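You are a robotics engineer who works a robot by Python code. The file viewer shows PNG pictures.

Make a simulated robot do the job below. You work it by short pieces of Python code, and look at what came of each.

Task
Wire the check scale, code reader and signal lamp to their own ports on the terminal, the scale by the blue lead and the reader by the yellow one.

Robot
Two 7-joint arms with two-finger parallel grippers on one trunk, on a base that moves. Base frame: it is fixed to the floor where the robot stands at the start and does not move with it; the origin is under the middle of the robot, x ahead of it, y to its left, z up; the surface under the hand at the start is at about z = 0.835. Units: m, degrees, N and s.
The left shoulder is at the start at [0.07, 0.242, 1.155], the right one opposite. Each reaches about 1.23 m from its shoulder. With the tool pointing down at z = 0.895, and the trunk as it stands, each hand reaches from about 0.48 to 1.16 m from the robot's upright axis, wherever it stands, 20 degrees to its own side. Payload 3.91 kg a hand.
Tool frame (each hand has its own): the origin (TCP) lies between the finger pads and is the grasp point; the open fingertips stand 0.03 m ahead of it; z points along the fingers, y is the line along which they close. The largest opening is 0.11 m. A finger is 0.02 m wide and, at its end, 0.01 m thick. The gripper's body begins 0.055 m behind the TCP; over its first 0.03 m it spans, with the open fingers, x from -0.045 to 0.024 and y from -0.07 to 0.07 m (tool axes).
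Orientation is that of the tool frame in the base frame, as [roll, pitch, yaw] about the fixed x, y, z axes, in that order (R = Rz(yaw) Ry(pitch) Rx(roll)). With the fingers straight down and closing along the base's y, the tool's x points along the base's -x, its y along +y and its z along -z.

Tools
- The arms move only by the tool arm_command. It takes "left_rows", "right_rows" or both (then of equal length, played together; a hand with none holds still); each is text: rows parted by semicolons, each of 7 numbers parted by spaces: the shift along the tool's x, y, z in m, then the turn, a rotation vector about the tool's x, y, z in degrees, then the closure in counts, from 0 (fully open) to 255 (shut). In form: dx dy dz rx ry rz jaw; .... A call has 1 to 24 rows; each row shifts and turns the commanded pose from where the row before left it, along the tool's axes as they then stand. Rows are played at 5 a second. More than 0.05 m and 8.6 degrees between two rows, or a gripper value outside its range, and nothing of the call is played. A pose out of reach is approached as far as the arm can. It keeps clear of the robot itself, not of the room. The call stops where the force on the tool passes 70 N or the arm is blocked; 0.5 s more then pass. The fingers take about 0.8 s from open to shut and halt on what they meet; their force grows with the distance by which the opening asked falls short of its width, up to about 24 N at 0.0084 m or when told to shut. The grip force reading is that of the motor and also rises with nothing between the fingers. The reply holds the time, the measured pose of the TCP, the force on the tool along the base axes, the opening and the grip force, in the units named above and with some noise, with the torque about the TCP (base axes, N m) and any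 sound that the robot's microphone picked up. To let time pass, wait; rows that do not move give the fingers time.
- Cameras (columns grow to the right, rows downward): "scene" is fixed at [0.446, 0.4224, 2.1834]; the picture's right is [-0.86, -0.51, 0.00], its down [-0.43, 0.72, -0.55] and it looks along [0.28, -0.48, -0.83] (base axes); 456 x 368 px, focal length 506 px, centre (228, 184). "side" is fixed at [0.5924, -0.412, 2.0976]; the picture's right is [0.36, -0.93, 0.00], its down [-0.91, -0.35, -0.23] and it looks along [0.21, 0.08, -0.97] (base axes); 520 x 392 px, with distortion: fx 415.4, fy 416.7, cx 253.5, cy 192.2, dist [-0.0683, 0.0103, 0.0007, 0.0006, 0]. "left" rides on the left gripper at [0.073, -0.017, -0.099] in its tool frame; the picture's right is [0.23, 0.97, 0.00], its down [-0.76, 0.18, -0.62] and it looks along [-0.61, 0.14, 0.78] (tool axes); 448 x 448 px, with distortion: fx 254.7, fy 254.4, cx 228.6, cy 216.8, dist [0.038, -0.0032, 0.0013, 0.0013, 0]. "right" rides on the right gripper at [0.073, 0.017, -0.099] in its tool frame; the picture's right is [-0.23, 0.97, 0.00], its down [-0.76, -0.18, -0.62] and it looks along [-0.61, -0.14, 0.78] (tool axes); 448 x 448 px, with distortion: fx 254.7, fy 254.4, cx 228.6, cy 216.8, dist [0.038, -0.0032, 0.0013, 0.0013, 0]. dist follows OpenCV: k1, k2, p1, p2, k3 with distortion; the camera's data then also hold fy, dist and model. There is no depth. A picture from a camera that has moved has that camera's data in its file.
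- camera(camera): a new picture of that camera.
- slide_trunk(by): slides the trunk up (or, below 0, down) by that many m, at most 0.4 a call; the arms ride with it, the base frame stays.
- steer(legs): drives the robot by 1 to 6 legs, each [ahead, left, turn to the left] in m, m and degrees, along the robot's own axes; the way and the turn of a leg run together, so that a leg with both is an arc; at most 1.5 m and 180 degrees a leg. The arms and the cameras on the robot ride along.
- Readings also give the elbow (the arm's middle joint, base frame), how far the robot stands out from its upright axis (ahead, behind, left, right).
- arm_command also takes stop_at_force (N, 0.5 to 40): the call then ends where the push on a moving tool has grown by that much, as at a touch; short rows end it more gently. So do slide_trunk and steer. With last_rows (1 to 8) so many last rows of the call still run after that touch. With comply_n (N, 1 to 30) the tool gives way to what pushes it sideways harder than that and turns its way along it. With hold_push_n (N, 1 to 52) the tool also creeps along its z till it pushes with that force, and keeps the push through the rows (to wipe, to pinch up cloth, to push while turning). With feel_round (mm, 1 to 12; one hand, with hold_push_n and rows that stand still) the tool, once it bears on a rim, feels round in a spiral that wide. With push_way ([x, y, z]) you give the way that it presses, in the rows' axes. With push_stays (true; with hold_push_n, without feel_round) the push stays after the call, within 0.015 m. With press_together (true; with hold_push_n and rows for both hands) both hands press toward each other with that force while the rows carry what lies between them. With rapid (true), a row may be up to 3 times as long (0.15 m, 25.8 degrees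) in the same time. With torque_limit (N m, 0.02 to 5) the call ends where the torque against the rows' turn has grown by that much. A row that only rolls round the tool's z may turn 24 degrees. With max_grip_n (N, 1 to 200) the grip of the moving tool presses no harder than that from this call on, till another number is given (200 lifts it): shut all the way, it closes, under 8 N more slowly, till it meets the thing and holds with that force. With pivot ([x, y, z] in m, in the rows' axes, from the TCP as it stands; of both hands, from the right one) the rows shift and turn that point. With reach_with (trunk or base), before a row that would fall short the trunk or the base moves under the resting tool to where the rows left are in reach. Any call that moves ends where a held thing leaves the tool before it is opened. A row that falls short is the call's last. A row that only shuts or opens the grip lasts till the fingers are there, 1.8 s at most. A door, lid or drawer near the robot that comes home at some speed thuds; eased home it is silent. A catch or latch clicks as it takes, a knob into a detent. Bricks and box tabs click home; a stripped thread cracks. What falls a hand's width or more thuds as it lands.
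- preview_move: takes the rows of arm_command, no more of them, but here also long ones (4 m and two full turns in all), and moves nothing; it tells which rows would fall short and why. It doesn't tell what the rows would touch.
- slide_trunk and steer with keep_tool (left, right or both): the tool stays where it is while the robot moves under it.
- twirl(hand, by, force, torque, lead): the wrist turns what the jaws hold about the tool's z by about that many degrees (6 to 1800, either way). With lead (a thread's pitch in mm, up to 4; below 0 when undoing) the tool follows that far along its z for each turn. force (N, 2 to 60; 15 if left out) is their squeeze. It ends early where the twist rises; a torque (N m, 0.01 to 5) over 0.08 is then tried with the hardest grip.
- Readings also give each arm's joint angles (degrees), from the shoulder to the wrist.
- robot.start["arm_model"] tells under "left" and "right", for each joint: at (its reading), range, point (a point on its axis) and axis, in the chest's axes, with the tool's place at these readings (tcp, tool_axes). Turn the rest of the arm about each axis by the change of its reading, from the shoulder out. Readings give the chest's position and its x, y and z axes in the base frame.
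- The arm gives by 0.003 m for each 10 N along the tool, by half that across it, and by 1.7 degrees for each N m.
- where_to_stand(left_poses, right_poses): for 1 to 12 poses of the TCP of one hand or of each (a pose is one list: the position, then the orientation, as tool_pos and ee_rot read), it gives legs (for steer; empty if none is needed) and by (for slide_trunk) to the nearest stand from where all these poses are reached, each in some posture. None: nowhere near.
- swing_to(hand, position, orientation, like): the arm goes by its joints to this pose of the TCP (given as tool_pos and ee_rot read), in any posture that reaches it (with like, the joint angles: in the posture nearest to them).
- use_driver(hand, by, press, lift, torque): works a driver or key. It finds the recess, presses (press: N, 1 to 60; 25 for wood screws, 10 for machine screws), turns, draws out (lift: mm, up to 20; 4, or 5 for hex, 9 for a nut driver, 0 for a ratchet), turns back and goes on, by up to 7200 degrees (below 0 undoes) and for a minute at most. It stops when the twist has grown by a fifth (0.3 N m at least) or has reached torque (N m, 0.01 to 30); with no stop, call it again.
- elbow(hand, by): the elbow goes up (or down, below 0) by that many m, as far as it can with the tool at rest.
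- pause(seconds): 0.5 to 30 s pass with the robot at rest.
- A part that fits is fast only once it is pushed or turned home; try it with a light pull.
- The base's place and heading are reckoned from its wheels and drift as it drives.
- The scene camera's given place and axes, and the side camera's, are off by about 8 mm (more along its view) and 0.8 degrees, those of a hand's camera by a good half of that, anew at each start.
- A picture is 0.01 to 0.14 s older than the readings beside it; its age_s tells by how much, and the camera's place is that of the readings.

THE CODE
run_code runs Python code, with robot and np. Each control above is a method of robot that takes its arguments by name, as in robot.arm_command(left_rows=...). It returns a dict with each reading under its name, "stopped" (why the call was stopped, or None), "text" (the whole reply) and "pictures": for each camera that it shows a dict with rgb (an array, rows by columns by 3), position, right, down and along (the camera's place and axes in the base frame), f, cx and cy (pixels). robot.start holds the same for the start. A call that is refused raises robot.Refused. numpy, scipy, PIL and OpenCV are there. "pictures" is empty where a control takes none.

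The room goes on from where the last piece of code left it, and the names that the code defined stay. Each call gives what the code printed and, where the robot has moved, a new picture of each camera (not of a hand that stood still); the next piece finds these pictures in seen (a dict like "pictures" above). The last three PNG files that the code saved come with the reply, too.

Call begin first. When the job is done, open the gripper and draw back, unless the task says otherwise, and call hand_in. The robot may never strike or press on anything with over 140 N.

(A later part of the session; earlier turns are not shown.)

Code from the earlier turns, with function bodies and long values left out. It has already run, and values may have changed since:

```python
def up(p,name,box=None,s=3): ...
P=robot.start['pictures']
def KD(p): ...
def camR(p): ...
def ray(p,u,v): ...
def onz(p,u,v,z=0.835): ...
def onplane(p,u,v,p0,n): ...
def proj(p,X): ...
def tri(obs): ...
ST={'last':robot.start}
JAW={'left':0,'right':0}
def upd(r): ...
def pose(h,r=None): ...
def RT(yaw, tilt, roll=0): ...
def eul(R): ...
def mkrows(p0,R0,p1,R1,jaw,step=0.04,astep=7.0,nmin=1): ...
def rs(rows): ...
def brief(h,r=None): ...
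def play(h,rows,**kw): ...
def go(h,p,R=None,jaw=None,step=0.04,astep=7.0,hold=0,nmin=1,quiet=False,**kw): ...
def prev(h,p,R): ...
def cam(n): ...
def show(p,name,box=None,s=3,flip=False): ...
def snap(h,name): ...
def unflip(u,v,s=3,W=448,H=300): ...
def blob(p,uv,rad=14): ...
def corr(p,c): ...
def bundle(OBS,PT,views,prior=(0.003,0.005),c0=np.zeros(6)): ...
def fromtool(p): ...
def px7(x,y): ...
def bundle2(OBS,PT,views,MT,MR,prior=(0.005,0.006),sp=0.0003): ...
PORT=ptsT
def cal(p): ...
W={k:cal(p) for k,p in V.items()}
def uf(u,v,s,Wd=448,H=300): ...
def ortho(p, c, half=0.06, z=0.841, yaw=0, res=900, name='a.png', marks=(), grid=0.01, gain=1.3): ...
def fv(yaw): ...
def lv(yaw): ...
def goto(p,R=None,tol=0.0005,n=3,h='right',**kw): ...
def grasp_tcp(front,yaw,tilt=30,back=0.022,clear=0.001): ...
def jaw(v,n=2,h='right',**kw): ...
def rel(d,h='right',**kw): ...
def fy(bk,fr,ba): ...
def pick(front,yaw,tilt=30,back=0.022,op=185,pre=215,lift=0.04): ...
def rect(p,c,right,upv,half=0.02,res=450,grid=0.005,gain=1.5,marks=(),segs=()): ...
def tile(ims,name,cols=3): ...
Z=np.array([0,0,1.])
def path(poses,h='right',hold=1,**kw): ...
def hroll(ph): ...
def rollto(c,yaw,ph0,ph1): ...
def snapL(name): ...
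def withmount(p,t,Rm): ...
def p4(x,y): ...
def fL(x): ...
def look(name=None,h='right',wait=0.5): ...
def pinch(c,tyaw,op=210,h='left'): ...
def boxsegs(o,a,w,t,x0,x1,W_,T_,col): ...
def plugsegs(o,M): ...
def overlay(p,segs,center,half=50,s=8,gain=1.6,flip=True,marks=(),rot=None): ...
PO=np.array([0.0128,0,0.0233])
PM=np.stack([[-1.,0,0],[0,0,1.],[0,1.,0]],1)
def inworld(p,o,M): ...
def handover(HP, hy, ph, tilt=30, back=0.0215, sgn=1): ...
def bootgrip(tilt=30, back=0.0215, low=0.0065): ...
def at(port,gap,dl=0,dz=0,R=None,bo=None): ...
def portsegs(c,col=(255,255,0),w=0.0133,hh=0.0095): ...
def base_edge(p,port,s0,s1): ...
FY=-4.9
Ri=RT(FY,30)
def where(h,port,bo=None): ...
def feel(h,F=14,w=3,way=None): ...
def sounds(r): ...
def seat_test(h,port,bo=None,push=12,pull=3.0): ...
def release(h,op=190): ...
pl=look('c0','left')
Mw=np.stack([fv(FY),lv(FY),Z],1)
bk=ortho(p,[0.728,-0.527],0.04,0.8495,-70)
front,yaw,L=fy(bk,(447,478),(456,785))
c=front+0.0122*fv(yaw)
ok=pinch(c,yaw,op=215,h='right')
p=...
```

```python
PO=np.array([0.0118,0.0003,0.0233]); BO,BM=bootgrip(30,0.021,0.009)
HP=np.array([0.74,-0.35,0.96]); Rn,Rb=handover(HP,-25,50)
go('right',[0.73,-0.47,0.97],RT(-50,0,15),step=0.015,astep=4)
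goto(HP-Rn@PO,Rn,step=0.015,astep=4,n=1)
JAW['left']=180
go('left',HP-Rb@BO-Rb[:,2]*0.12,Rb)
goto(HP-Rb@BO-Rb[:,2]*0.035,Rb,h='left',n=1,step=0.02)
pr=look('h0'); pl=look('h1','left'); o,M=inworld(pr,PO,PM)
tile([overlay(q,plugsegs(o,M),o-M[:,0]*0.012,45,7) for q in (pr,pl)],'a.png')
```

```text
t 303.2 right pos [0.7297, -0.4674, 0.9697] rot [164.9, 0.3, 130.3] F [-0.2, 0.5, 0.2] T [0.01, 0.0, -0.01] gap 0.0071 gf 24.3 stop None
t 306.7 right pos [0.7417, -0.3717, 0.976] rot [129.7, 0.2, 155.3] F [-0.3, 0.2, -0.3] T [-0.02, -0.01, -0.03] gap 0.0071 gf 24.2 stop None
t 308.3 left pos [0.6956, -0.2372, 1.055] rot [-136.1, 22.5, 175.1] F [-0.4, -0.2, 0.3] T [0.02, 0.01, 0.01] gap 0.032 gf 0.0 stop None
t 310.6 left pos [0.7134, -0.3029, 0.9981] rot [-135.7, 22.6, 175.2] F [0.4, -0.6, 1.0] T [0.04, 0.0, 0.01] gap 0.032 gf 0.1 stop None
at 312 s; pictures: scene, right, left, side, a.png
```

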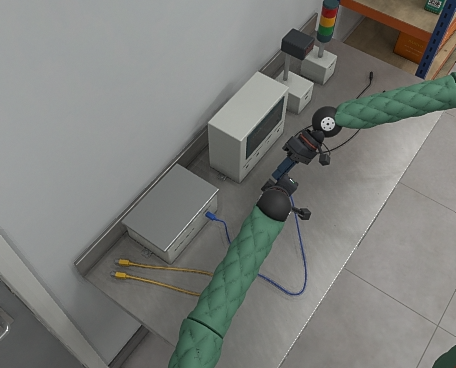

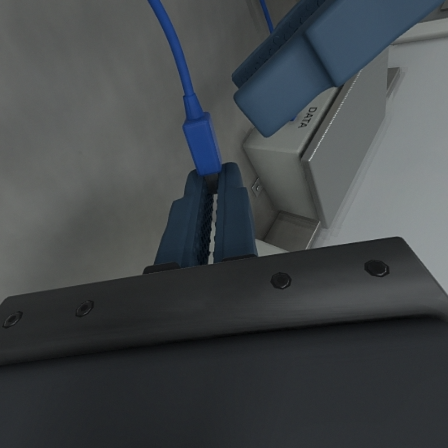

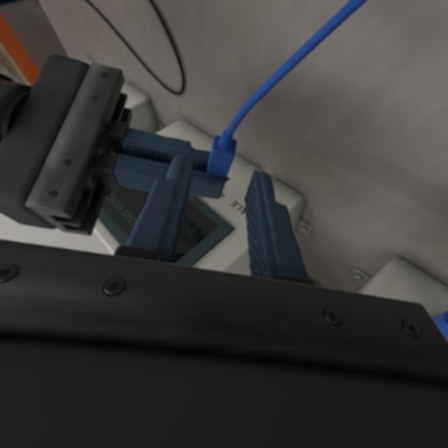

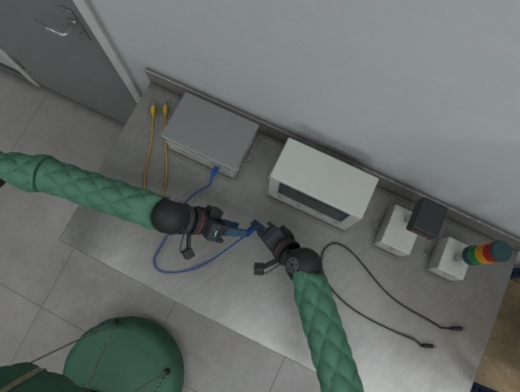

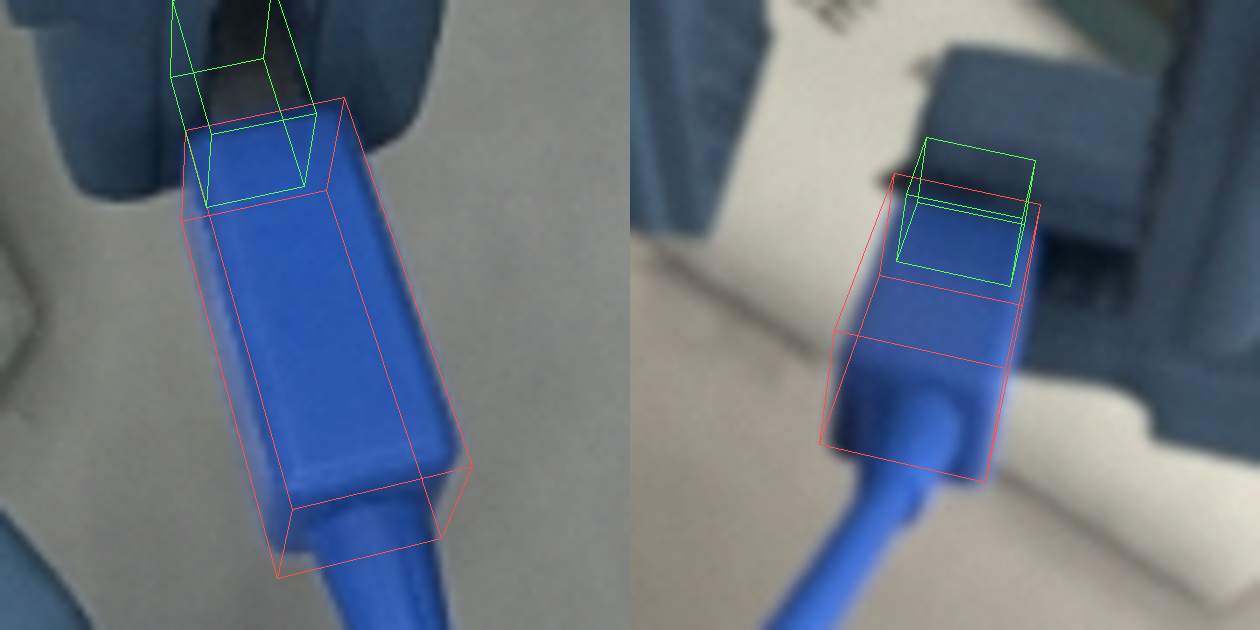

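```python
def take(hb,hn,tgt,Rb):
    JAW[hb]=190
    goto(tgt-Rb[:,2]*0.012,Rb,h=hb,n=0,step=0.008,stop_at_force=4)
    r=goto(tgt,Rb,h=hb,n=3,step=0.004,stop_at_force=4,tol=0.0007)
    if r['stopped']: return False
    jaw(212,2,hb); r=jaw(255,3,hb); brief(hn)
    if not 0.013<r[hb+'_finger_gap']<0.016: print('odd gap'); return False
    jaw(210,3,hn)
    p0,R0=pose(hn)
    go(hn,p0-R0[:,2]*0.03+(Rb@BM[:,0])*0.01,R0,step=0.008,hold=1)
    return True
ok=take('left','right',o-0.0006*Rb[:,1]-Rb@BO-0.0007*M[:,1]*0,Rb)
pr=look('h5'); pl=look('h6','left'); ol,Ml=inworld(pl,BO,BM)
tile([overlay(q,plugsegs(ol,Ml),ol-Ml[:,0]*0.005,40,8) for q in (pl,pr)],'a.png',2); brief('left')
```

```text
t 313.0 left pos [0.7185, -0.3181, 0.9866] rot [-135.8, 22.4, 175.7] F [-0.1, -0.1, 0.0] T [-0.01, -0.02, -0.02] gap 0.0278 gf 0.0 stop None
t 314.4 left pos [0.7207, -0.3264, 0.9781] rot [-135.9, 22.4, 175.1] F [0.0, -0.3, 0.1] T [0.03, 0.01, 0.02] gap 0.0278 gf 0.1 stop None
t 315.2 left pos [0.7203, -0.3263, 0.9782] rot [-136.1, 22.5, 175.0] F [-0.1, -0.1, 1.0] T [0.01, 0.01, -0.03] gap 0.0189 gf 0.0 stop None
t 316.4 left pos [0.7199, -0.3262, 0.9771] rot [-136.2, 22.3, 175.0] F [1.5, -0.5, 0.4] T [-0.02, -0.01, 0.02] gap 0.0141 gf 24.1 stop None
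t 316.4 right pos [0.7425, -0.3712, 0.9757] rot [129.7, 0.0, 155.3] F [-0.9, 1.1, -0.3] T [0.01, 0.01, 0.06] gap 0.0071 gf 23.6 stop None
t 318.4 right pos [0.7424, -0.3711, 0.9756] rot [129.7, 0.0, 155.3] F [-0.6, 1.1, -0.5] T [-0.02, 0.0, 0.01] gap 0.019 gf 0.0 stop None
t 319.6 right pos [0.7398, -0.3973, 0.9964] rot [129.7, 0.0, 155.3] F [-0.9, -0.4, 0.0] T [-0.01, 0.03, -0.02] gap 0.019 gf 0.1 stop None
t 320.6 left pos [0.7197, -0.326, 0.9772] rot [-136.2, 22.3, 175.0] F [1.0, -0.4, -0.3] T [-0.01, 0.01, 0.01] gap 0.0141 gf 24.4 stop None
at 321 s; pictures: scene, right, left, side, a.png
```

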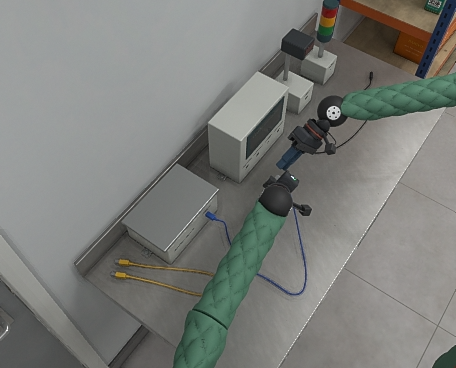

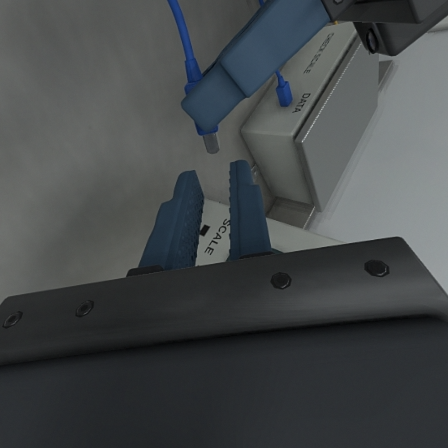

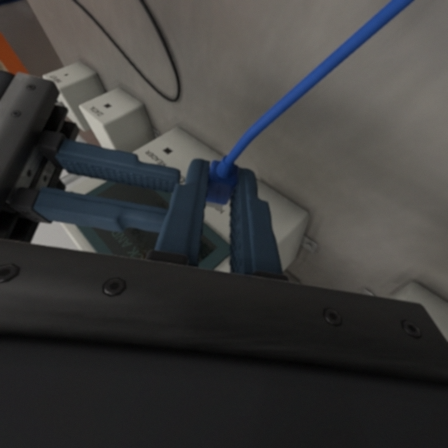

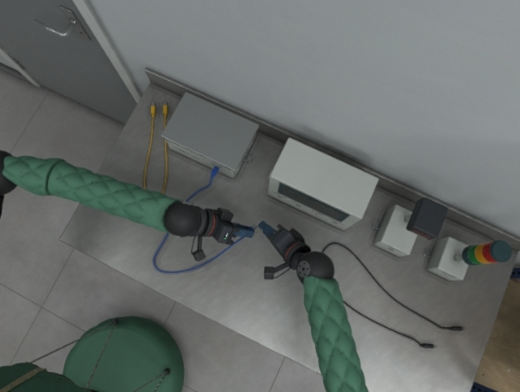

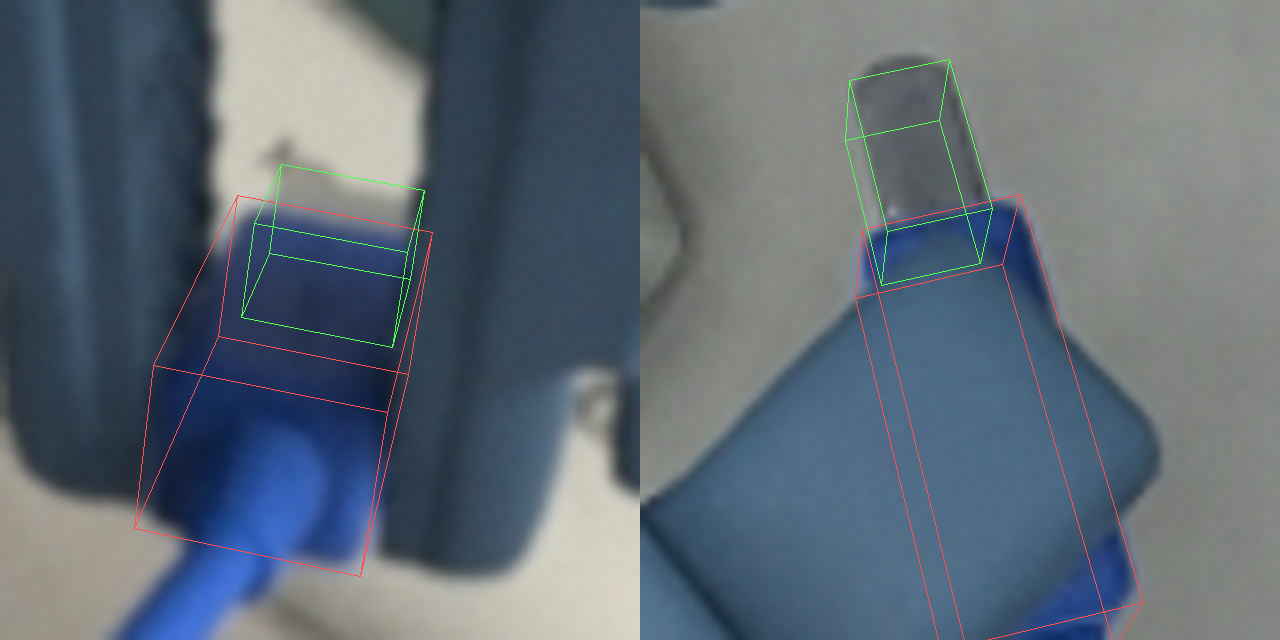

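```python
BO=BO-BM[:,2]*0.0005
go('right',[0.68,-0.54,1.07],RT(-25,10,25))
go('right',[0.60,-0.72,1.08],RT(-20,20,0))
go('left',at(PORT['tS'],0.09,0,0.03),Ri,step=0.015,astep=4)
def lineup(h,port,gaps=(0.035,0.021),segf=None,psegs=None,R=None):
    ims=[]; R=Ri if R is None else R
    for g in gaps:
        goto(at(port,g,R=R),R,h=h,step=0.008,n=2,**({'stop_at_force':4} if g<0.03 else {}))
        q=look('i%d'%int(g*1000),h); where(h,port); ol,Ml=inworld(q,BO,BM)
        ims+=[overlay(q,(segf or plugsegs)(ol,Ml)+(psegs or portsegs)(port),ol+Ml[:,0]*0.012,35,9,gain=1.3)]
    tile(ims,'a.png')
lineup('left',PORT['tS']); print(ST['last']['left_joint angles'])
```

```text
t 322.1 right pos [0.6808, -0.5404, 1.0714] rot [154.5, 9.1, 150.4] F [0.0, 0.0, 0.5] T [0.0, 0.0, 0.03] gap 0.019 gf 0.1 stop None
t 323.6 right pos [0.5999, -0.7193, 1.08] rot [-179.8, 19.9, 160.6] F [0.9, -0.2, -0.6] T [0.02, 0.01, 0.02] gap 0.019 gf 0.0 stop None
t 326.5 left pos [0.75, -0.3786, 0.9365] rot [-179.9, 30.2, 175.1] F [0.4, -0.1, 0.6] T [-0.02, 0.01, -0.01] gap 0.0141 gf 23.9 stop None
t 330.0 left pos [0.8041, -0.3823, 0.9065] rot [-179.9, 29.9, 175.0] F [-0.1, 0.1, 0.3] T [0.02, 0.01, 0.02] gap 0.0141 gf 23.8 stop None
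   gap 36.0  left -0.1  up 0.8 mm  F(f,l,u) [-0.3 -0.3 -0.2]
t 333.1 left pos [0.8185, -0.3839, 0.905] rot [-179.8, 30.3, 175.0] F [-0.2, 0.3, -0.1] T [0.0, 0.03, -0.03] gap 0.0141 gf 23.8 stop None
   gap 21.5  left -0.6  up -0.4 mm  F(f,l,u) [-0.3  0.3 -0.5]
[93.0, -10.4, -103.0, 71.0, -114.1, 71.9, -96.3]
at 334 s; pictures: scene, right, left, side, a.png
```

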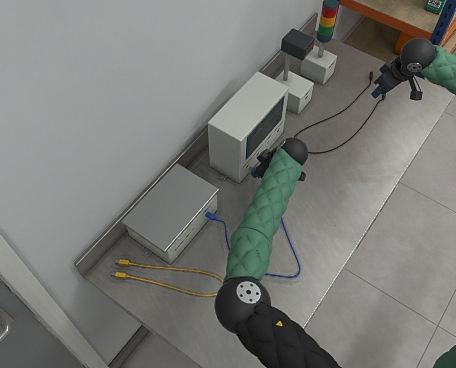

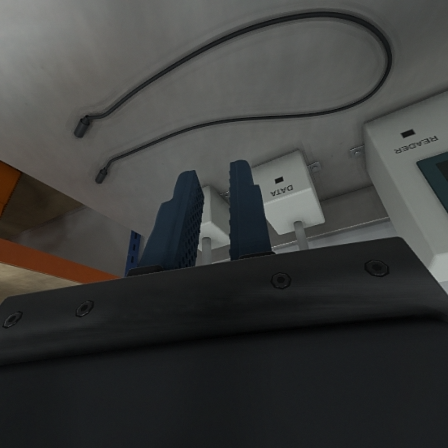

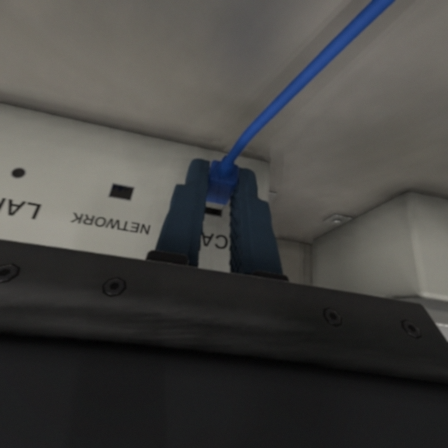

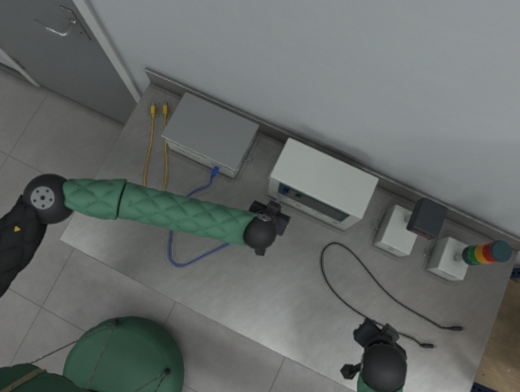

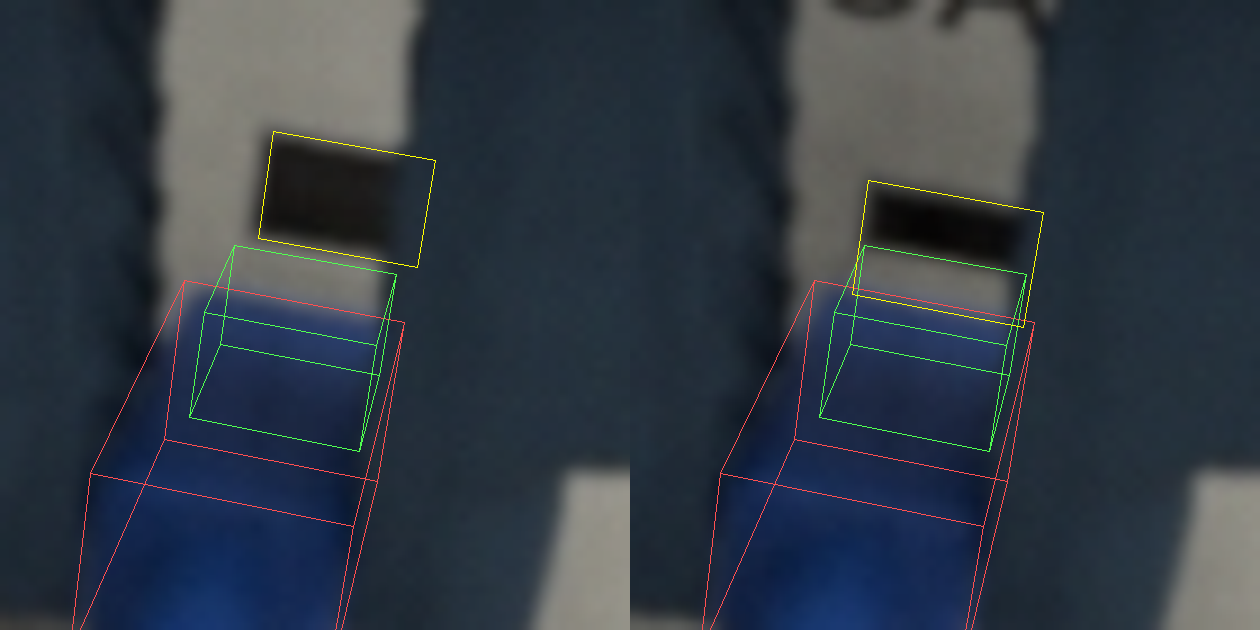

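```python
def insert(h,port,F=14,w=3,R=None,g0=0.008):
    R=Ri if R is None else R
    r=go(h,at(port,g0,R=R),R,step=0.001,stop_at_force=4); where(h,port)
    r=feel(h,F,w); where(h,port); return r
r=insert('left',PORT['tS'])
pl=look('i4','left'); ol,Ml=inworld(pl,BO,BM)
overlay(pl,plugsegs(ol,Ml)+portsegs(PORT['tS']),ol+Ml[:,0]*0.005,35,9,gain=1.3).save('a.png')
```

```text
t 336.1 left pos [0.8257, -0.3859, 0.9057] rot [179.9, 30.3, 174.9] F [-0.4, -0.3, 0.0] T [-0.03, 0.05, 0.03] gap 0.0141 gf 23.6 stop stopped in row 10 (left hand): the force on the tool changed by as much as was asked; the commanded pose now lies on the row's line, as far along as the tool got
   gap 14.3  left -1.9  up 0.2 mm  F(f,l,u) [-0.4 -0.3  0. ]
t 339.5 left pos [0.8366, -0.3848, 0.9071] rot [179.3, 28.5, 175.1] F [2.1, -2.3, 0.0] T [-0.02, -0.09, 0.01] gap 0.0141 gf 24.0 stop stopped in row 4 (left hand): it sank and bears again, or is held from two sides; the commanded pose is now the measured one
["left joints allow a turn about the tool's z of: [70.0, -300.0]", 'the left tool went since the first touch: [0.0067, -0.0008, 0.001]', 'stopped in row 4 (left hand): it sank and bears again, or is held from two sides; the commanded pose is now the measured one']
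   gap 4.2  left 0.6  up 0.7 mm  F(f,l,u) [ 2.3 -2.1  0. ]
at 340 s; pictures: scene, left, side, a.png
```

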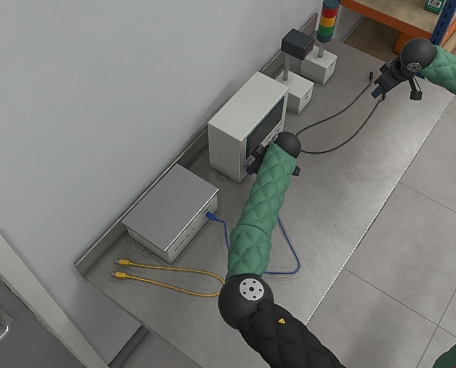

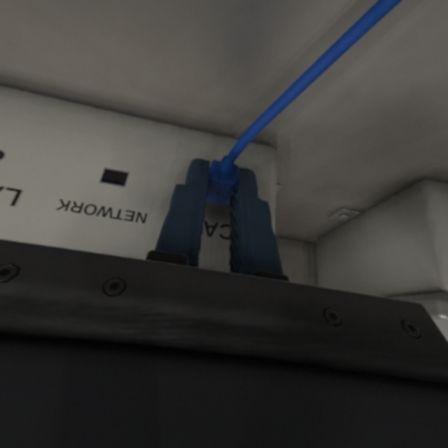

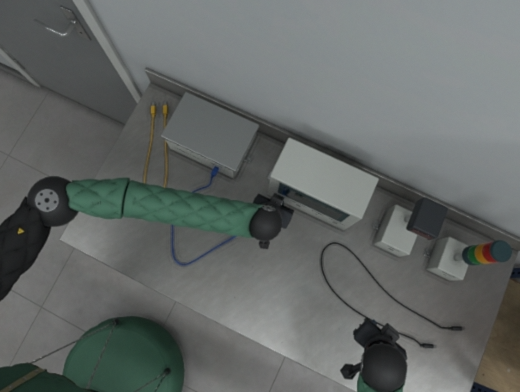

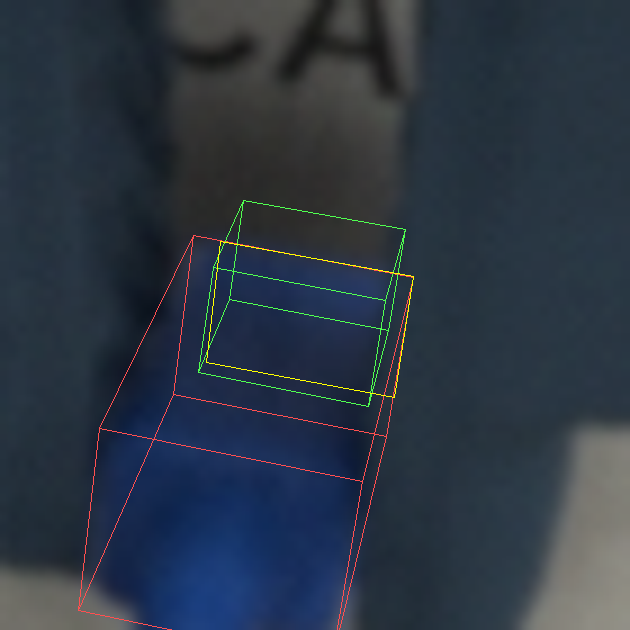

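```python
p0,R0=pose('left')
r=go('left',p0+fv(FY)*0.009,R0,step=0.0006,stop_at_force=20); print(sounds(r)); where('left',PORT['tS'])
pl=look('i5','left'); ol,Ml=inworld(pl,BO,BM); where('left',PORT['tS'])
ims=[]
for k in ('i21','i4','i5'):
    q=W[k]; ol,Ml=inworld(q,BO,BM); ims.append(overlay(q,plugsegs(ol,Ml)[:12],ol-Ml[:,0]*0.012,32,7,gain=1.8))
tile(ims,'a.png')
```

```text
t 343.5 left pos [0.8391, -0.3856, 0.9087] rot [179.1, 27.7, 175.3] F [-16.5, 6.3, 1.7] T [0.13, 0.27, 0.16] gap 0.0141 gf 24.2 stop None
['heard: snap']
   gap 2.0  left 0.2  up 1.9 mm  F(f,l,u) [-17.    4.9   1.7]
   gap 2.0  left 0.3  up 1.8 mm  F(f,l,u) [-18.2   5.3   3.2]
at 344 s; pictures: scene, side, a.png
```

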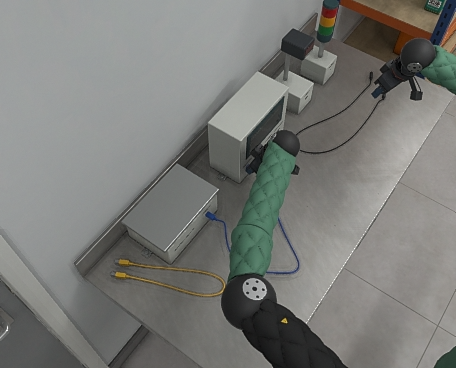

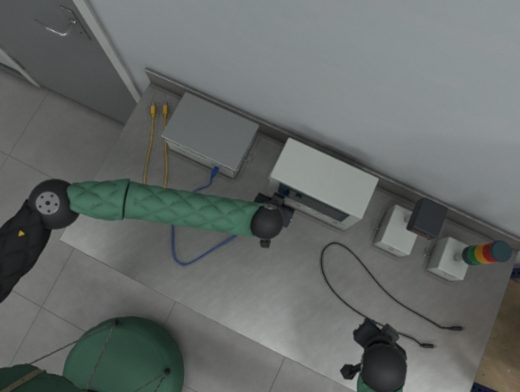

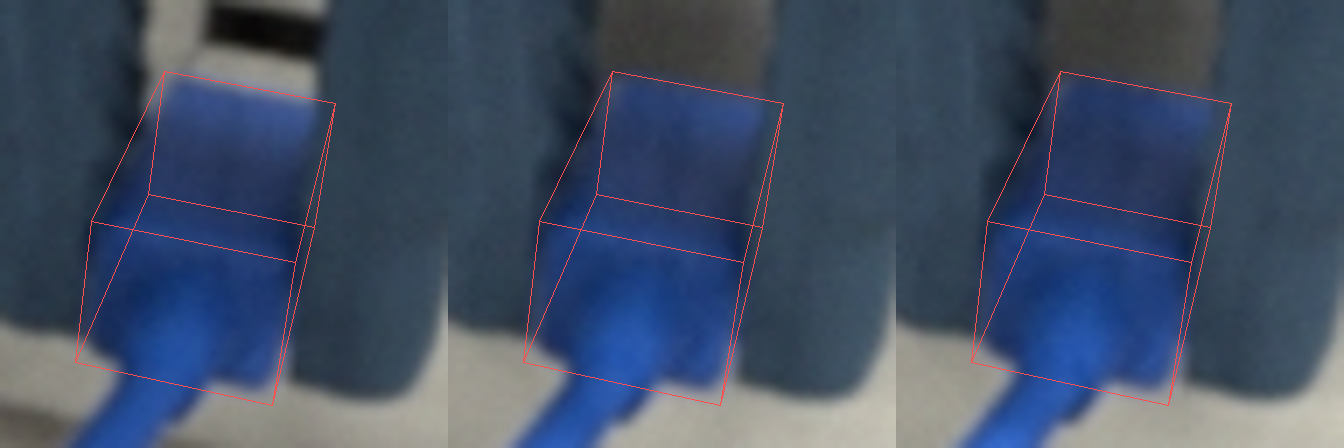

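```python
def shift(h,d,n=4,hold=2,**kw):
    R=pose(h)[1]; dd=R.T@np.array(d,float)/n
    return play(h,[list(dd)+[0,0,0,JAW[h]]]*n+[[0]*6+[JAW[h]]]*hold,**kw)
def relax(h,port,pull=3.5):
    for i in range(3):
        F=np.array(ST['last'][h+'_contact_force'])
        if np.linalg.norm(F)<2.5: break
        r=shift(h,F*0.0003); where(h,port)
    for i in range(4):
        r=shift(h,-fv(FY)*0.0009,n=2,hold=3); where(h,port); 
        if sounds(r): print(sounds(r))
        if np.dot(r[h+'_contact_force'],fv(FY))>pull: break
    r=shift(h,fv(FY)*0.001,n=2); where(h,port)
relax('left',PORT['tS'])
```

```text
gap 1.9  left 0.2  up 1.8 mm  F(f,l,u) [-2.8 -2.   0.3]
   gap 1.9  left 0.3  up 1.9 mm  F(f,l,u) [ 0.2 -2.   0.6]
   gap 2.0  left 0.3  up 1.8 mm  F(f,l,u) [ 3.4 -3.1  0.4]
   gap 2.0  left 0.3  up 1.8 mm  F(f,l,u) [ 3.3 -4.3 -0.1]
   gap 3.8  left 0.6  up 1.0 mm  F(f,l,u) [ 9.6 -5.7 -0.2]
   gap 3.9  left 0.7  up 1.0 mm  F(f,l,u) [ 5.3 -4.  -0.4]
at 351 s; pictures: scene, side
```

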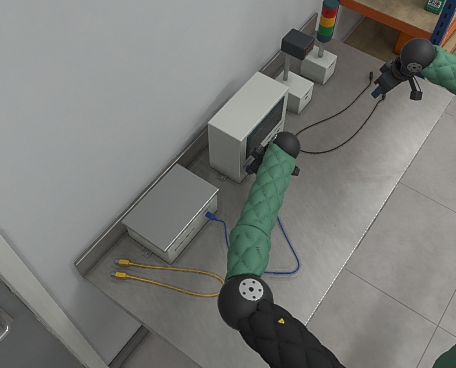

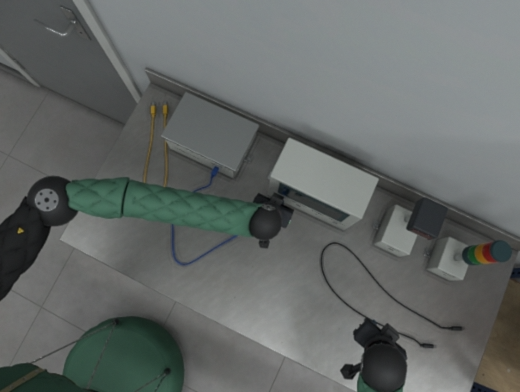

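```python
pl=look('i6','left')
def netgap(q):
    b=blob(q,proj(q,PORT['tN']),18); return None if b is None else (b[0].round(2),round(b[1],1),(b[0]-proj(q,PORT['tN'])).round(2))
for k in ('i21','i4','i5','i6'): print(k,netgap(W[k]))
for i in range(6):
    r=shift('left',fv(FY)*0.0015,n=3,hold=3); where('left',PORT['tS']); print(sounds(r))
    if np.dot(r['left_contact_force'],fv(FY))<-14: break
pl=look('i7','left'); print(netgap(pl))
for i in range(3):
    F=np.array(ST['last']['left_contact_force'])
    if np.linalg.norm(F)<4: break
    r=shift('left',F*0.00022); where('left',PORT['tS'])
pl=look('i8','left'); print(netgap(pl))
```

```text
i21 (array([121.01, 191.61]), np.float64(289.2), array([0.36, 0.43]))
i4 (array([114.19, 176.98]), np.float64(355.8), array([ 1.82, -0.04]))
i5 (array([113.64, 175.09]), np.float64(365.8), array([1.25, 1.51]))
i6 (array([113.05, 175.44]), np.float64(359.6), array([ 0.73, -0.77]))
   gap 3.9  left 0.6  up 1.0 mm  F(f,l,u) [-0.6 -2.5 -0.6]
[]
   gap 3.9  left 0.6  up 1.0 mm  F(f,l,u) [-2.5 -3.9 -0.1]
[]
   gap 3.9  left 0.6  up 1.0 mm  F(f,l,u) [-3.1 -3.   1. ]
[]
   gap 4.0  left 0.6  up 1.0 mm  F(f,l,u) [-8.8 -2.   1. ]
[]
   gap 1.4  left 0.9  up 0.6 mm  F(f,l,u) [-11.  -0.   0.]
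[]
   gap 1.3  left 0.9  up 0.7 mm  F(f,l,u) [-16.   -0.6  -0.1]
[]
(array([112.84, 174.73]), np.float64(362.6), array([2.15, 0.3 ]))
   gap 1.3  left 0.8  up 0.5 mm  F(f,l,u) [-5.5 -0.1 -0.3]
   gap 1.3  left 0.8  up 0.6 mm  F(f,l,u) [-0.3 -1.9  0.2]
(array([112.81, 174.77]), np.float64(365.0), array([1.92, 0.31]))
at 363 s; pictures: scene, side
```

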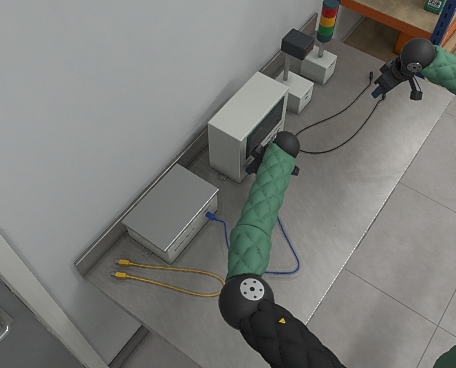

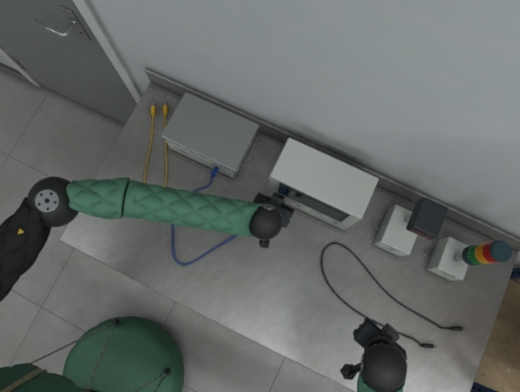

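```python
release('left')
JAW['left']=60
go('left',[0.775,-0.345,0.935],RT(-45,20),hold=1)
pl=look('c1','left')
tile([overlay(pl,[],PORT['tS']-fv(FY)*0.01,45,7,gain=1.4),overlay(pl,plugsegs(PORT['tS']-fv(FY)*0.002,Mw)[:12],PORT['tS']-fv(FY)*0.01,45,7,gain=1.4)],'a.png')
JAW['left']=185
go('left',[0.72,-0.2,1.02],RT(-10,20))
go('left',[0.88,0.08,1.02],RT(21,20))
goto([0.95,0.085,0.99],RT(21,10),h='left',n=0)
pl=look('y0','left'); bk=ortho(pl,[1.0,0.08],0.10,0.848,21,name='b.png',gain=1.3)
print(ST['last']['left_joint angles'])
```

```text
t 363.7 left pos [0.8398, -0.3846, 0.907] rot [179.3, 28.2, 175.0] F [0.1, -0.7, 0.3] T [-0.02, 0.0, -0.01] gap 0.0283 gf 0.1 stop None
t 365.2 left pos [0.8274, -0.3815, 0.9312] rot [179.4, 28.3, 175.0] F [0.0, 0.1, 0.6] T [0.0, -0.01, 0.02] gap 0.0283 gf 0.0 stop None
t 366.2 left pos [0.7926, -0.3821, 0.9786] rot [178.9, 28.0, 174.8] F [0.4, -0.2, 0.2] T [-0.01, 0.04, 0.03] gap 0.0283 gf 0.2 stop None
t 367.8 left pos [0.7722, -0.3444, 0.9353] rot [-179.7, 20.3, 135.3] F [-0.8, -0.1, -0.3] T [-0.05, -0.01, -0.01] gap 0.0843 gf 0.1 stop None
t 369.9 left pos [0.7214, -0.2016, 1.0193] rot [-180.0, 20.3, 170.1] F [-0.1, -0.6, 0.0] T [-0.01, 0.04, -0.03] gap 0.0301 gf 0.0 stop None
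t 372.1 left pos [0.8806, 0.0811, 1.0171] rot [-179.9, 19.6, -159.2] F [0.0, 0.0, -0.9] T [0.01, 0.03, 0.01] gap 0.0301 gf 0.0 stop None
t 373.2 left pos [0.9517, 0.0847, 0.9936] rot [179.8, 10.1, -159.2] F [0.5, -1.0, -1.5] T [-0.01, -0.02, 0.01] gap 0.0301 gf 0.0 stop None
[97.7, 25.6, -98.6, 77.7, -92.2, 83.1, -106.8]
at 374 s; pictures: scene, left, side, a.png, b.png
```

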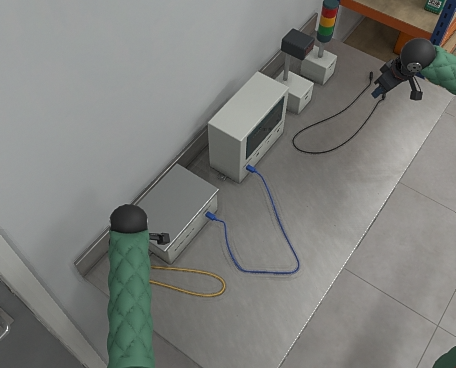

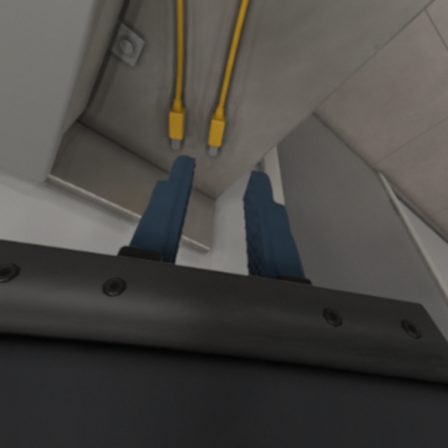

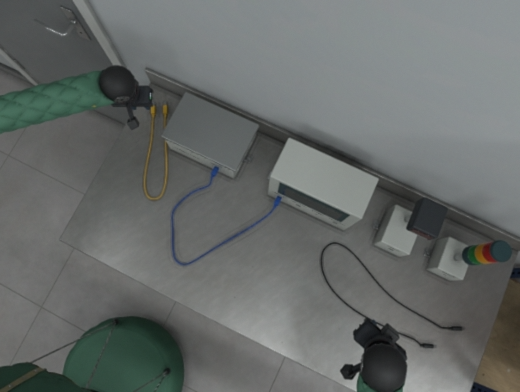

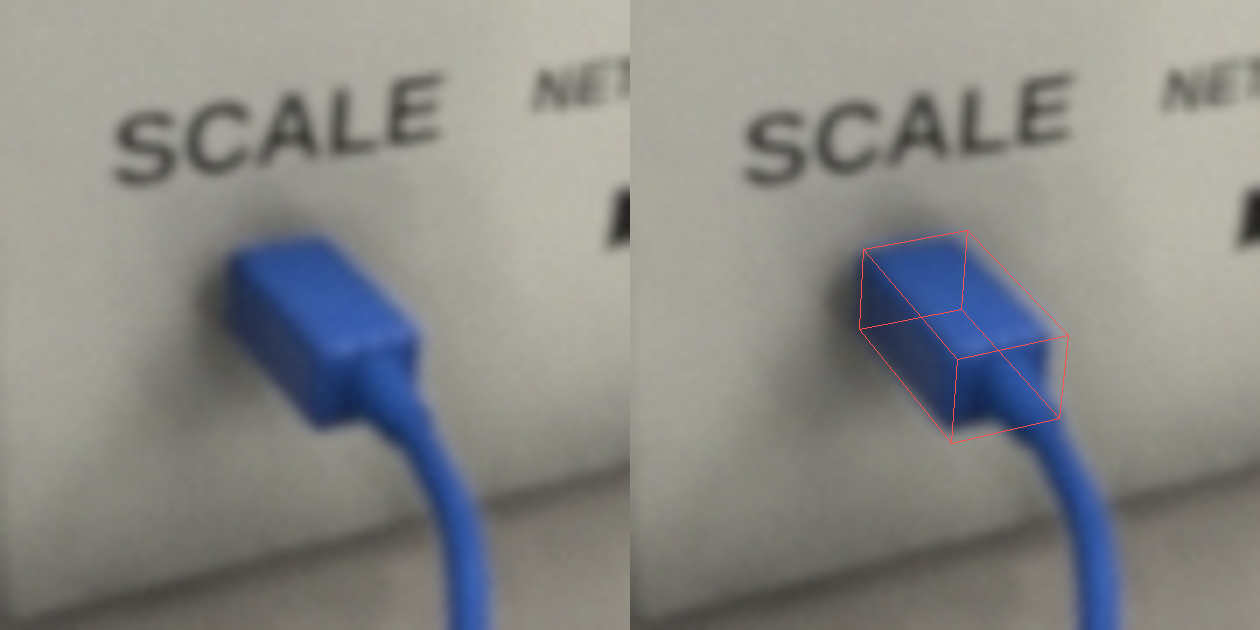

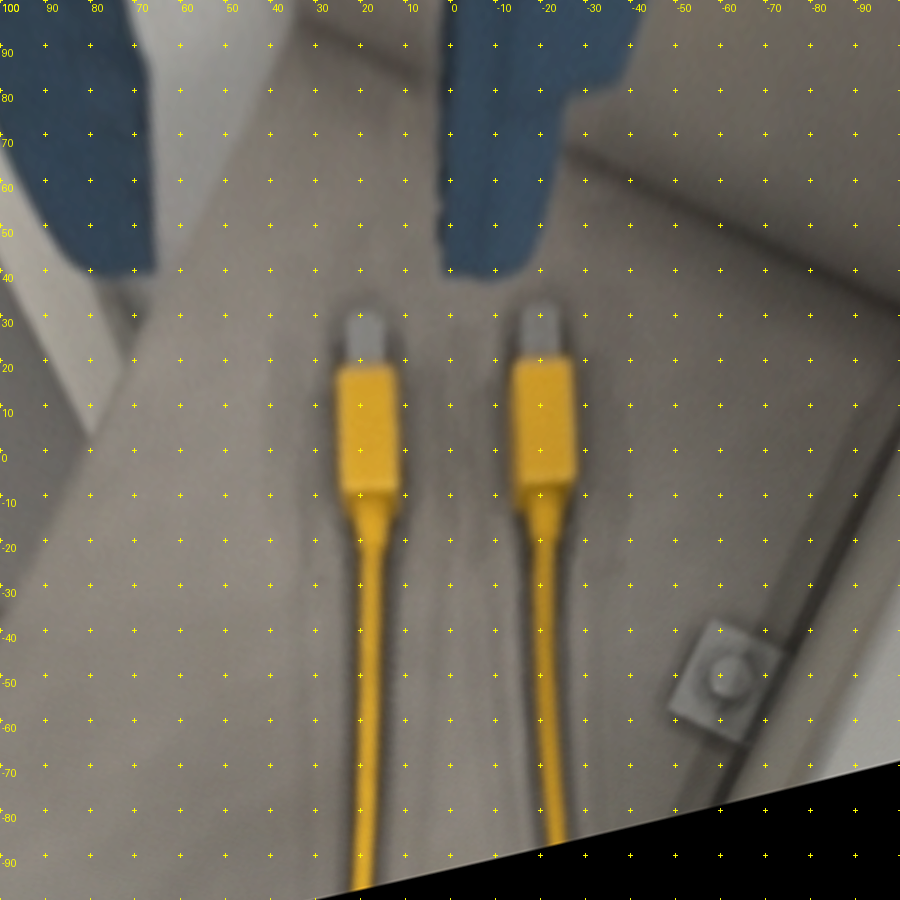

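```python
print('plate FL',tri([(P['side'],405/2.5-.5,338/2.5-.5),(P['scene'],413/2.5-.5,627/2.5-.5)]))
print('plate FR',tri([(P['side'],587/2.5-.5,424/2.5-.5),(P['scene'],547/2.5-.5,474/2.5-.5)]))
print('term top FR',tri([(P['side'],904/2.5-.5,545/2.5-.5),(P['scene'],721/2.5-.5,220/2.5-.5)]))
print('reader head',tri([(P['side'],1087/2.5-.5,588/2.5-.5),(P['scene'],786/2.5-.5,95/2.5-.5)]))
JAW['left']=195
go('left',[0.84,0.06,1.03],RT(21,10))
go('left',[0.735,-0.022,0.95],RT(105,0),hold=1)
pl=look('y1','left'); bk=ortho(pl,[0.735,-0.022],0.08,0.8375,21,name='b.png',gain=1.2)
print(ST['last']['left_joint angles'])
prev('left',[0.52,0.02,0.88],RT(95,0))
```

```text
plate FL (array([ 0.901 , -0.0064,  0.9653]), [array([-0.3,  1.4]), array([-1.3, -0.7])])
plate FR (array([ 0.8784, -0.2432,  0.9695]), [array([-0.4,  1.6]), array([-1.4, -0.7])])
term top FR (array([ 0.8477, -0.6   ,  1.0808]), [array([-0.3,  1.4]), array([-1.1, -0.5])])
reader head (array([ 0.8496, -0.7579,  1.155 ]), [array([-0.5,  2.2]), array([-1.5, -0.7])])
t 374.9 left pos [0.8406, 0.0615, 1.0274] rot [179.9, 10.1, -158.8] F [0.5, 0.0, 0.1] T [0.01, 0.01, -0.03] gap 0.026 gf 0.1 stop None
t 377.9 left pos [0.7348, -0.0234, 0.9524] rot [179.9, 0.2, -74.8] F [-0.7, -0.7, 1.0] T [-0.02, 0.04, -0.03] gap 0.026 gf 0.0 stop None
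[96.5, 26.7, -98.1, 103.0, -85.7, 83.6, 0.7]
every row is in reach
at 378 s; pictures: scene, left, side, b.png
```

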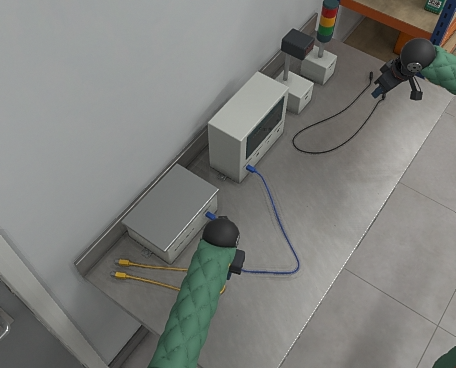

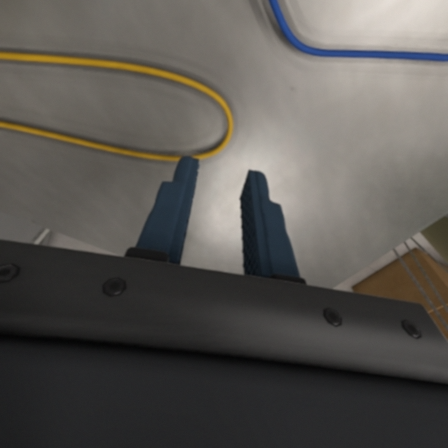

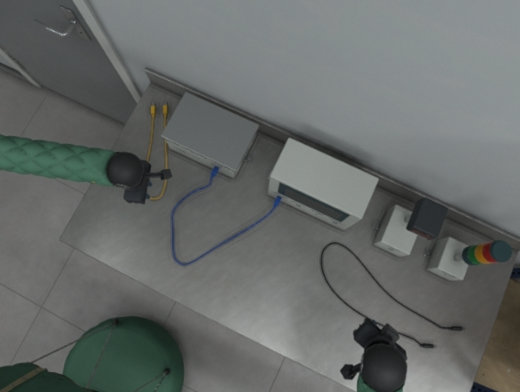

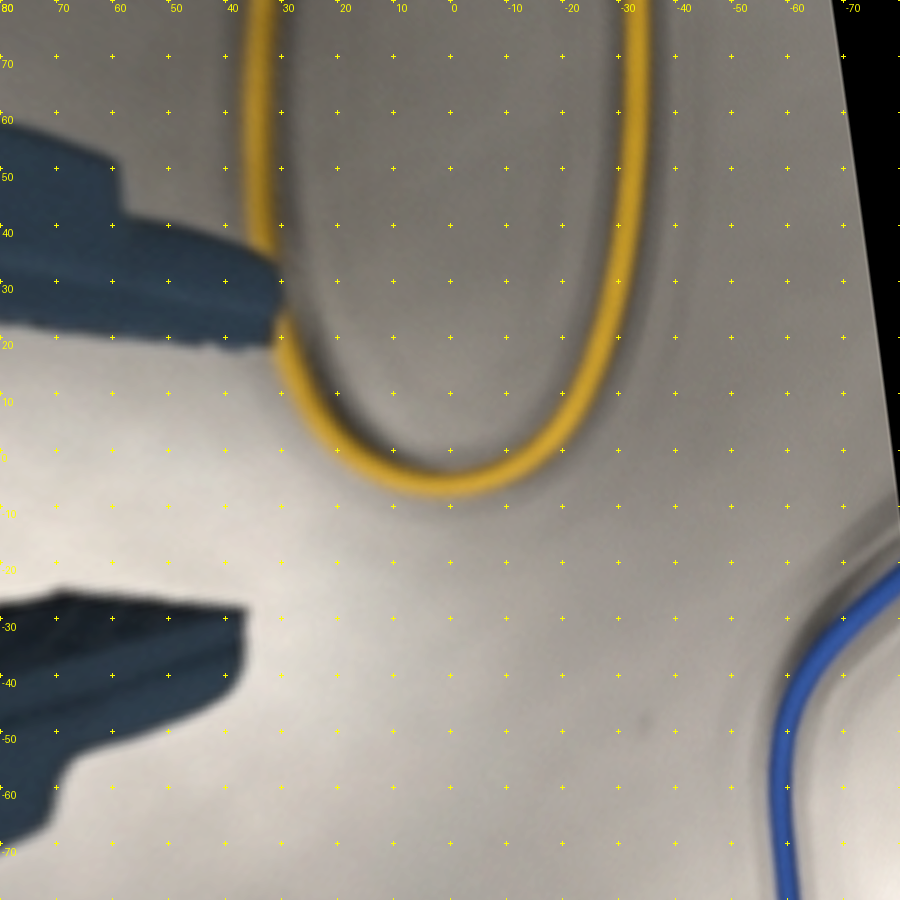

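```python
c=bk(445,482); print(c)
if pinch(c,111,op=205):
    rel([0,0,0.008],'left',step=0.004)
    go('left',[0.62,-0.005,0.875],RT(102,0),step=0.01)
    go('left',[0.505,0.025,0.875],RT(95,0),step=0.01,hold=1)
    show(cam('scene'),'a.png',(60,150,330,368),4)
    print(ST['last']['left_joint angles'])
```

```text
[ 0.7294 -0.0232  0.8375]
t 380.2 left pos [0.7285, -0.0226, 0.8916] rot [180.0, 0.0, -69.2] F [0.7, 0.7, 0.2] T [0.01, 0.03, 0.03] gap 0.0211 gf 0.0 stop None
t 382.5 left pos [0.73, -0.0237, 0.8776] rot [179.7, 0.1, -69.1] F [0.0, 0.2, 0.5] T [-0.01, -0.01, 0.03] gap 0.0211 gf 0.1 stop None
t 385.0 left pos [0.7291, -0.0229, 0.8651] rot [-179.9, 0.3, -69.1] F [-0.1, 0.0, 1.3] T [-0.01, 0.0, 0.01] gap 0.0212 gf 0.1 stop stopped in row 10 (left hand): the force on the tool changed by as much as was asked; the commanded pose now lies on the row's line, as far along as the tool got
t 385.7 left pos [0.7296, -0.0233, 0.8665] rot [-179.7, -0.2, -68.6] F [0.4, 0.5, -0.8] T [0.0, -0.03, 0.02] gap 0.0211 gf 0.1 stop None
t 387.1 left pos [0.7292, -0.0238, 0.8661] rot [-179.8, -0.2, -68.6] F [0.5, -1.0, -0.4] T [0.0, 0.0, -0.01] gap 0.0033 gf 23.8 stop None
t 388.2 left pos [0.7308, -0.0235, 0.8727] rot [-179.8, -0.2, -68.6] F [1.0, -0.4, 0.3] T [0.03, 0.03, 0.02] gap 0.0033 gf 24.2 stop None
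t 391.1 left pos [0.6185, -0.0048, 0.877] rot [179.8, 0.2, -78.1] F [-0.3, 0.8, 0.1] T [0.02, -0.02, 0.01] gap 0.0033 gf 23.8 stop None
t 394.2 left pos [0.5053, 0.0253, 0.8738] rot [-179.8, 0.0, -84.8] F [0.2, -0.8, 0.3] T [-0.01, -0.02, 0.01] gap 0.0033 gf 23.6 stop None
[90.2, 34.8, -102.7, 132.8, -99.2, 80.5, 13.9]
at 394 s; pictures: scene, left, side, a.png
```

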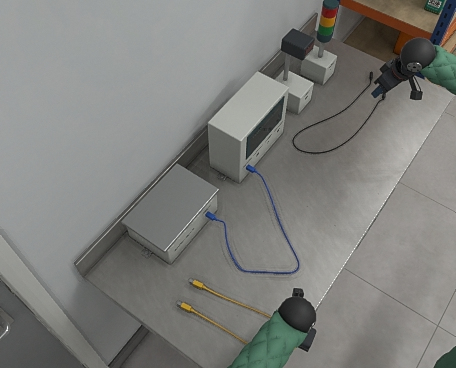

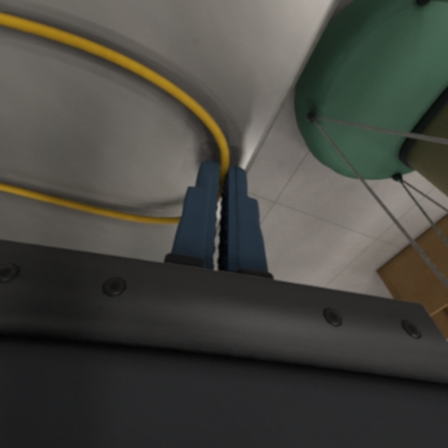

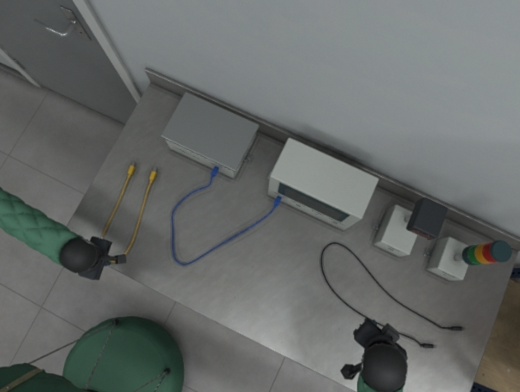

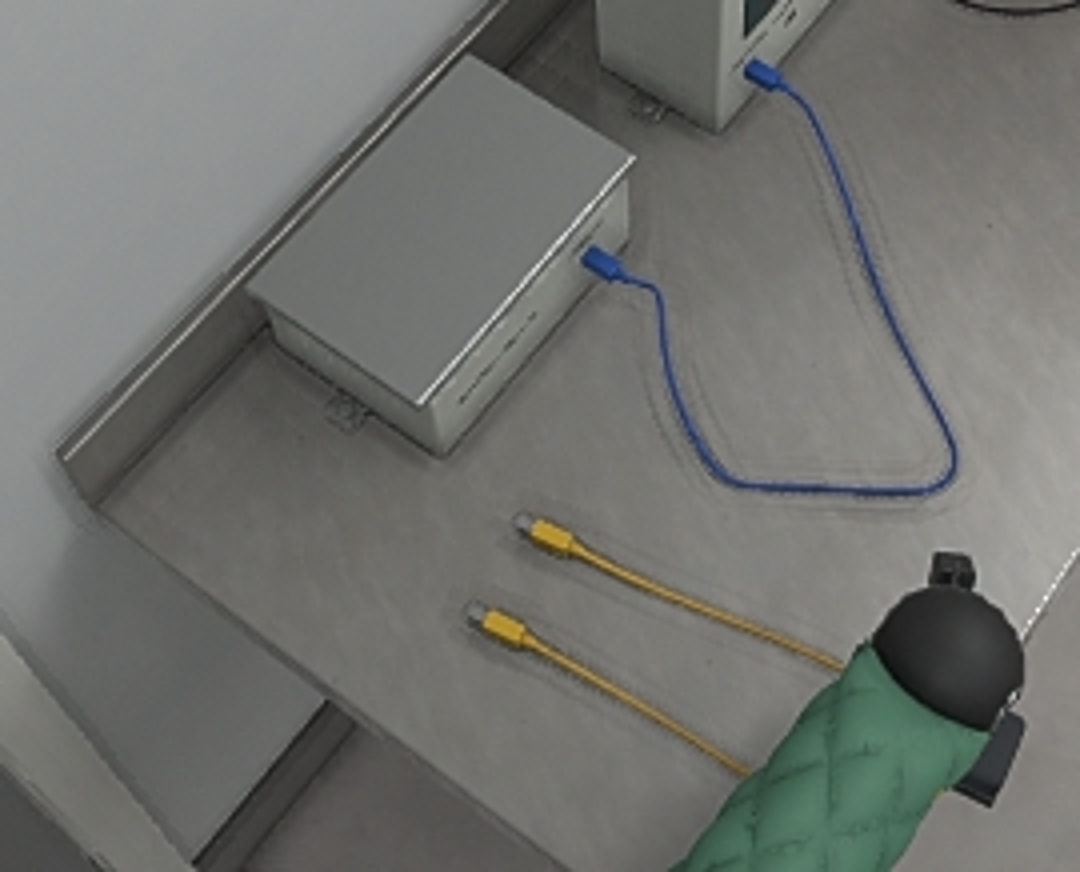

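```python
go('left',[0.512,0.025,0.869],RT(95,0),step=0.004,hold=1)
jaw(205,3,'left')
rel([0,0,0.07],'left',step=0.02)
S=cam('side'); print(onz(S,153,174,0.845),onz(S,131,169,0.845))
go('left',[0.70,0.03,0.96],RT(20,0))
goto([0.80,0.02,0.92],RT(0,0),h='left',n=0)
pl=look('y2','left'); bk=ortho(pl,[0.81,0.04],0.07,0.8495,0,name='b.png',gain=1.2)
```

```text
t 395.3 left pos [0.5126, 0.0241, 0.8698] rot [179.7, -0.2, -85.4] F [0.4, 0.0, 0.8] T [-0.04, 0.01, -0.03] gap 0.0033 gf 23.5 stop None
t 396.5 left pos [0.5131, 0.0241, 0.8693] rot [179.5, -0.1, -85.5] F [0.6, -0.4, 0.3] T [0.0, -0.01, 0.0] gap 0.0214 gf 0.0 stop None
t 397.9 left pos [0.512, 0.0263, 0.9409] rot [179.7, 0.0, -85.4] F [0.7, -0.6, 0.2] T [0.02, 0.0, 0.01] gap 0.0214 gf 0.1 stop None
[0.8091 0.0095 0.845 ] [0.7991 0.0818 0.845 ]
t 400.5 left pos [0.6997, 0.0291, 0.9614] rot [-179.9, 0.2, -159.7] F [-0.3, -0.3, 0.0] T [0.0, -0.02, -0.01] gap 0.0214 gf 0.0 stop None
t 401.8 left pos [0.8008, 0.0201, 0.9141] rot [179.8, -0.2, 179.7] F [0.3, -0.5, 0.6] T [0.0, 0.02, 0.03] gap 0.0214 gf 0.0 stop None
at 402 s; pictures: scene, left, side, b.png
```

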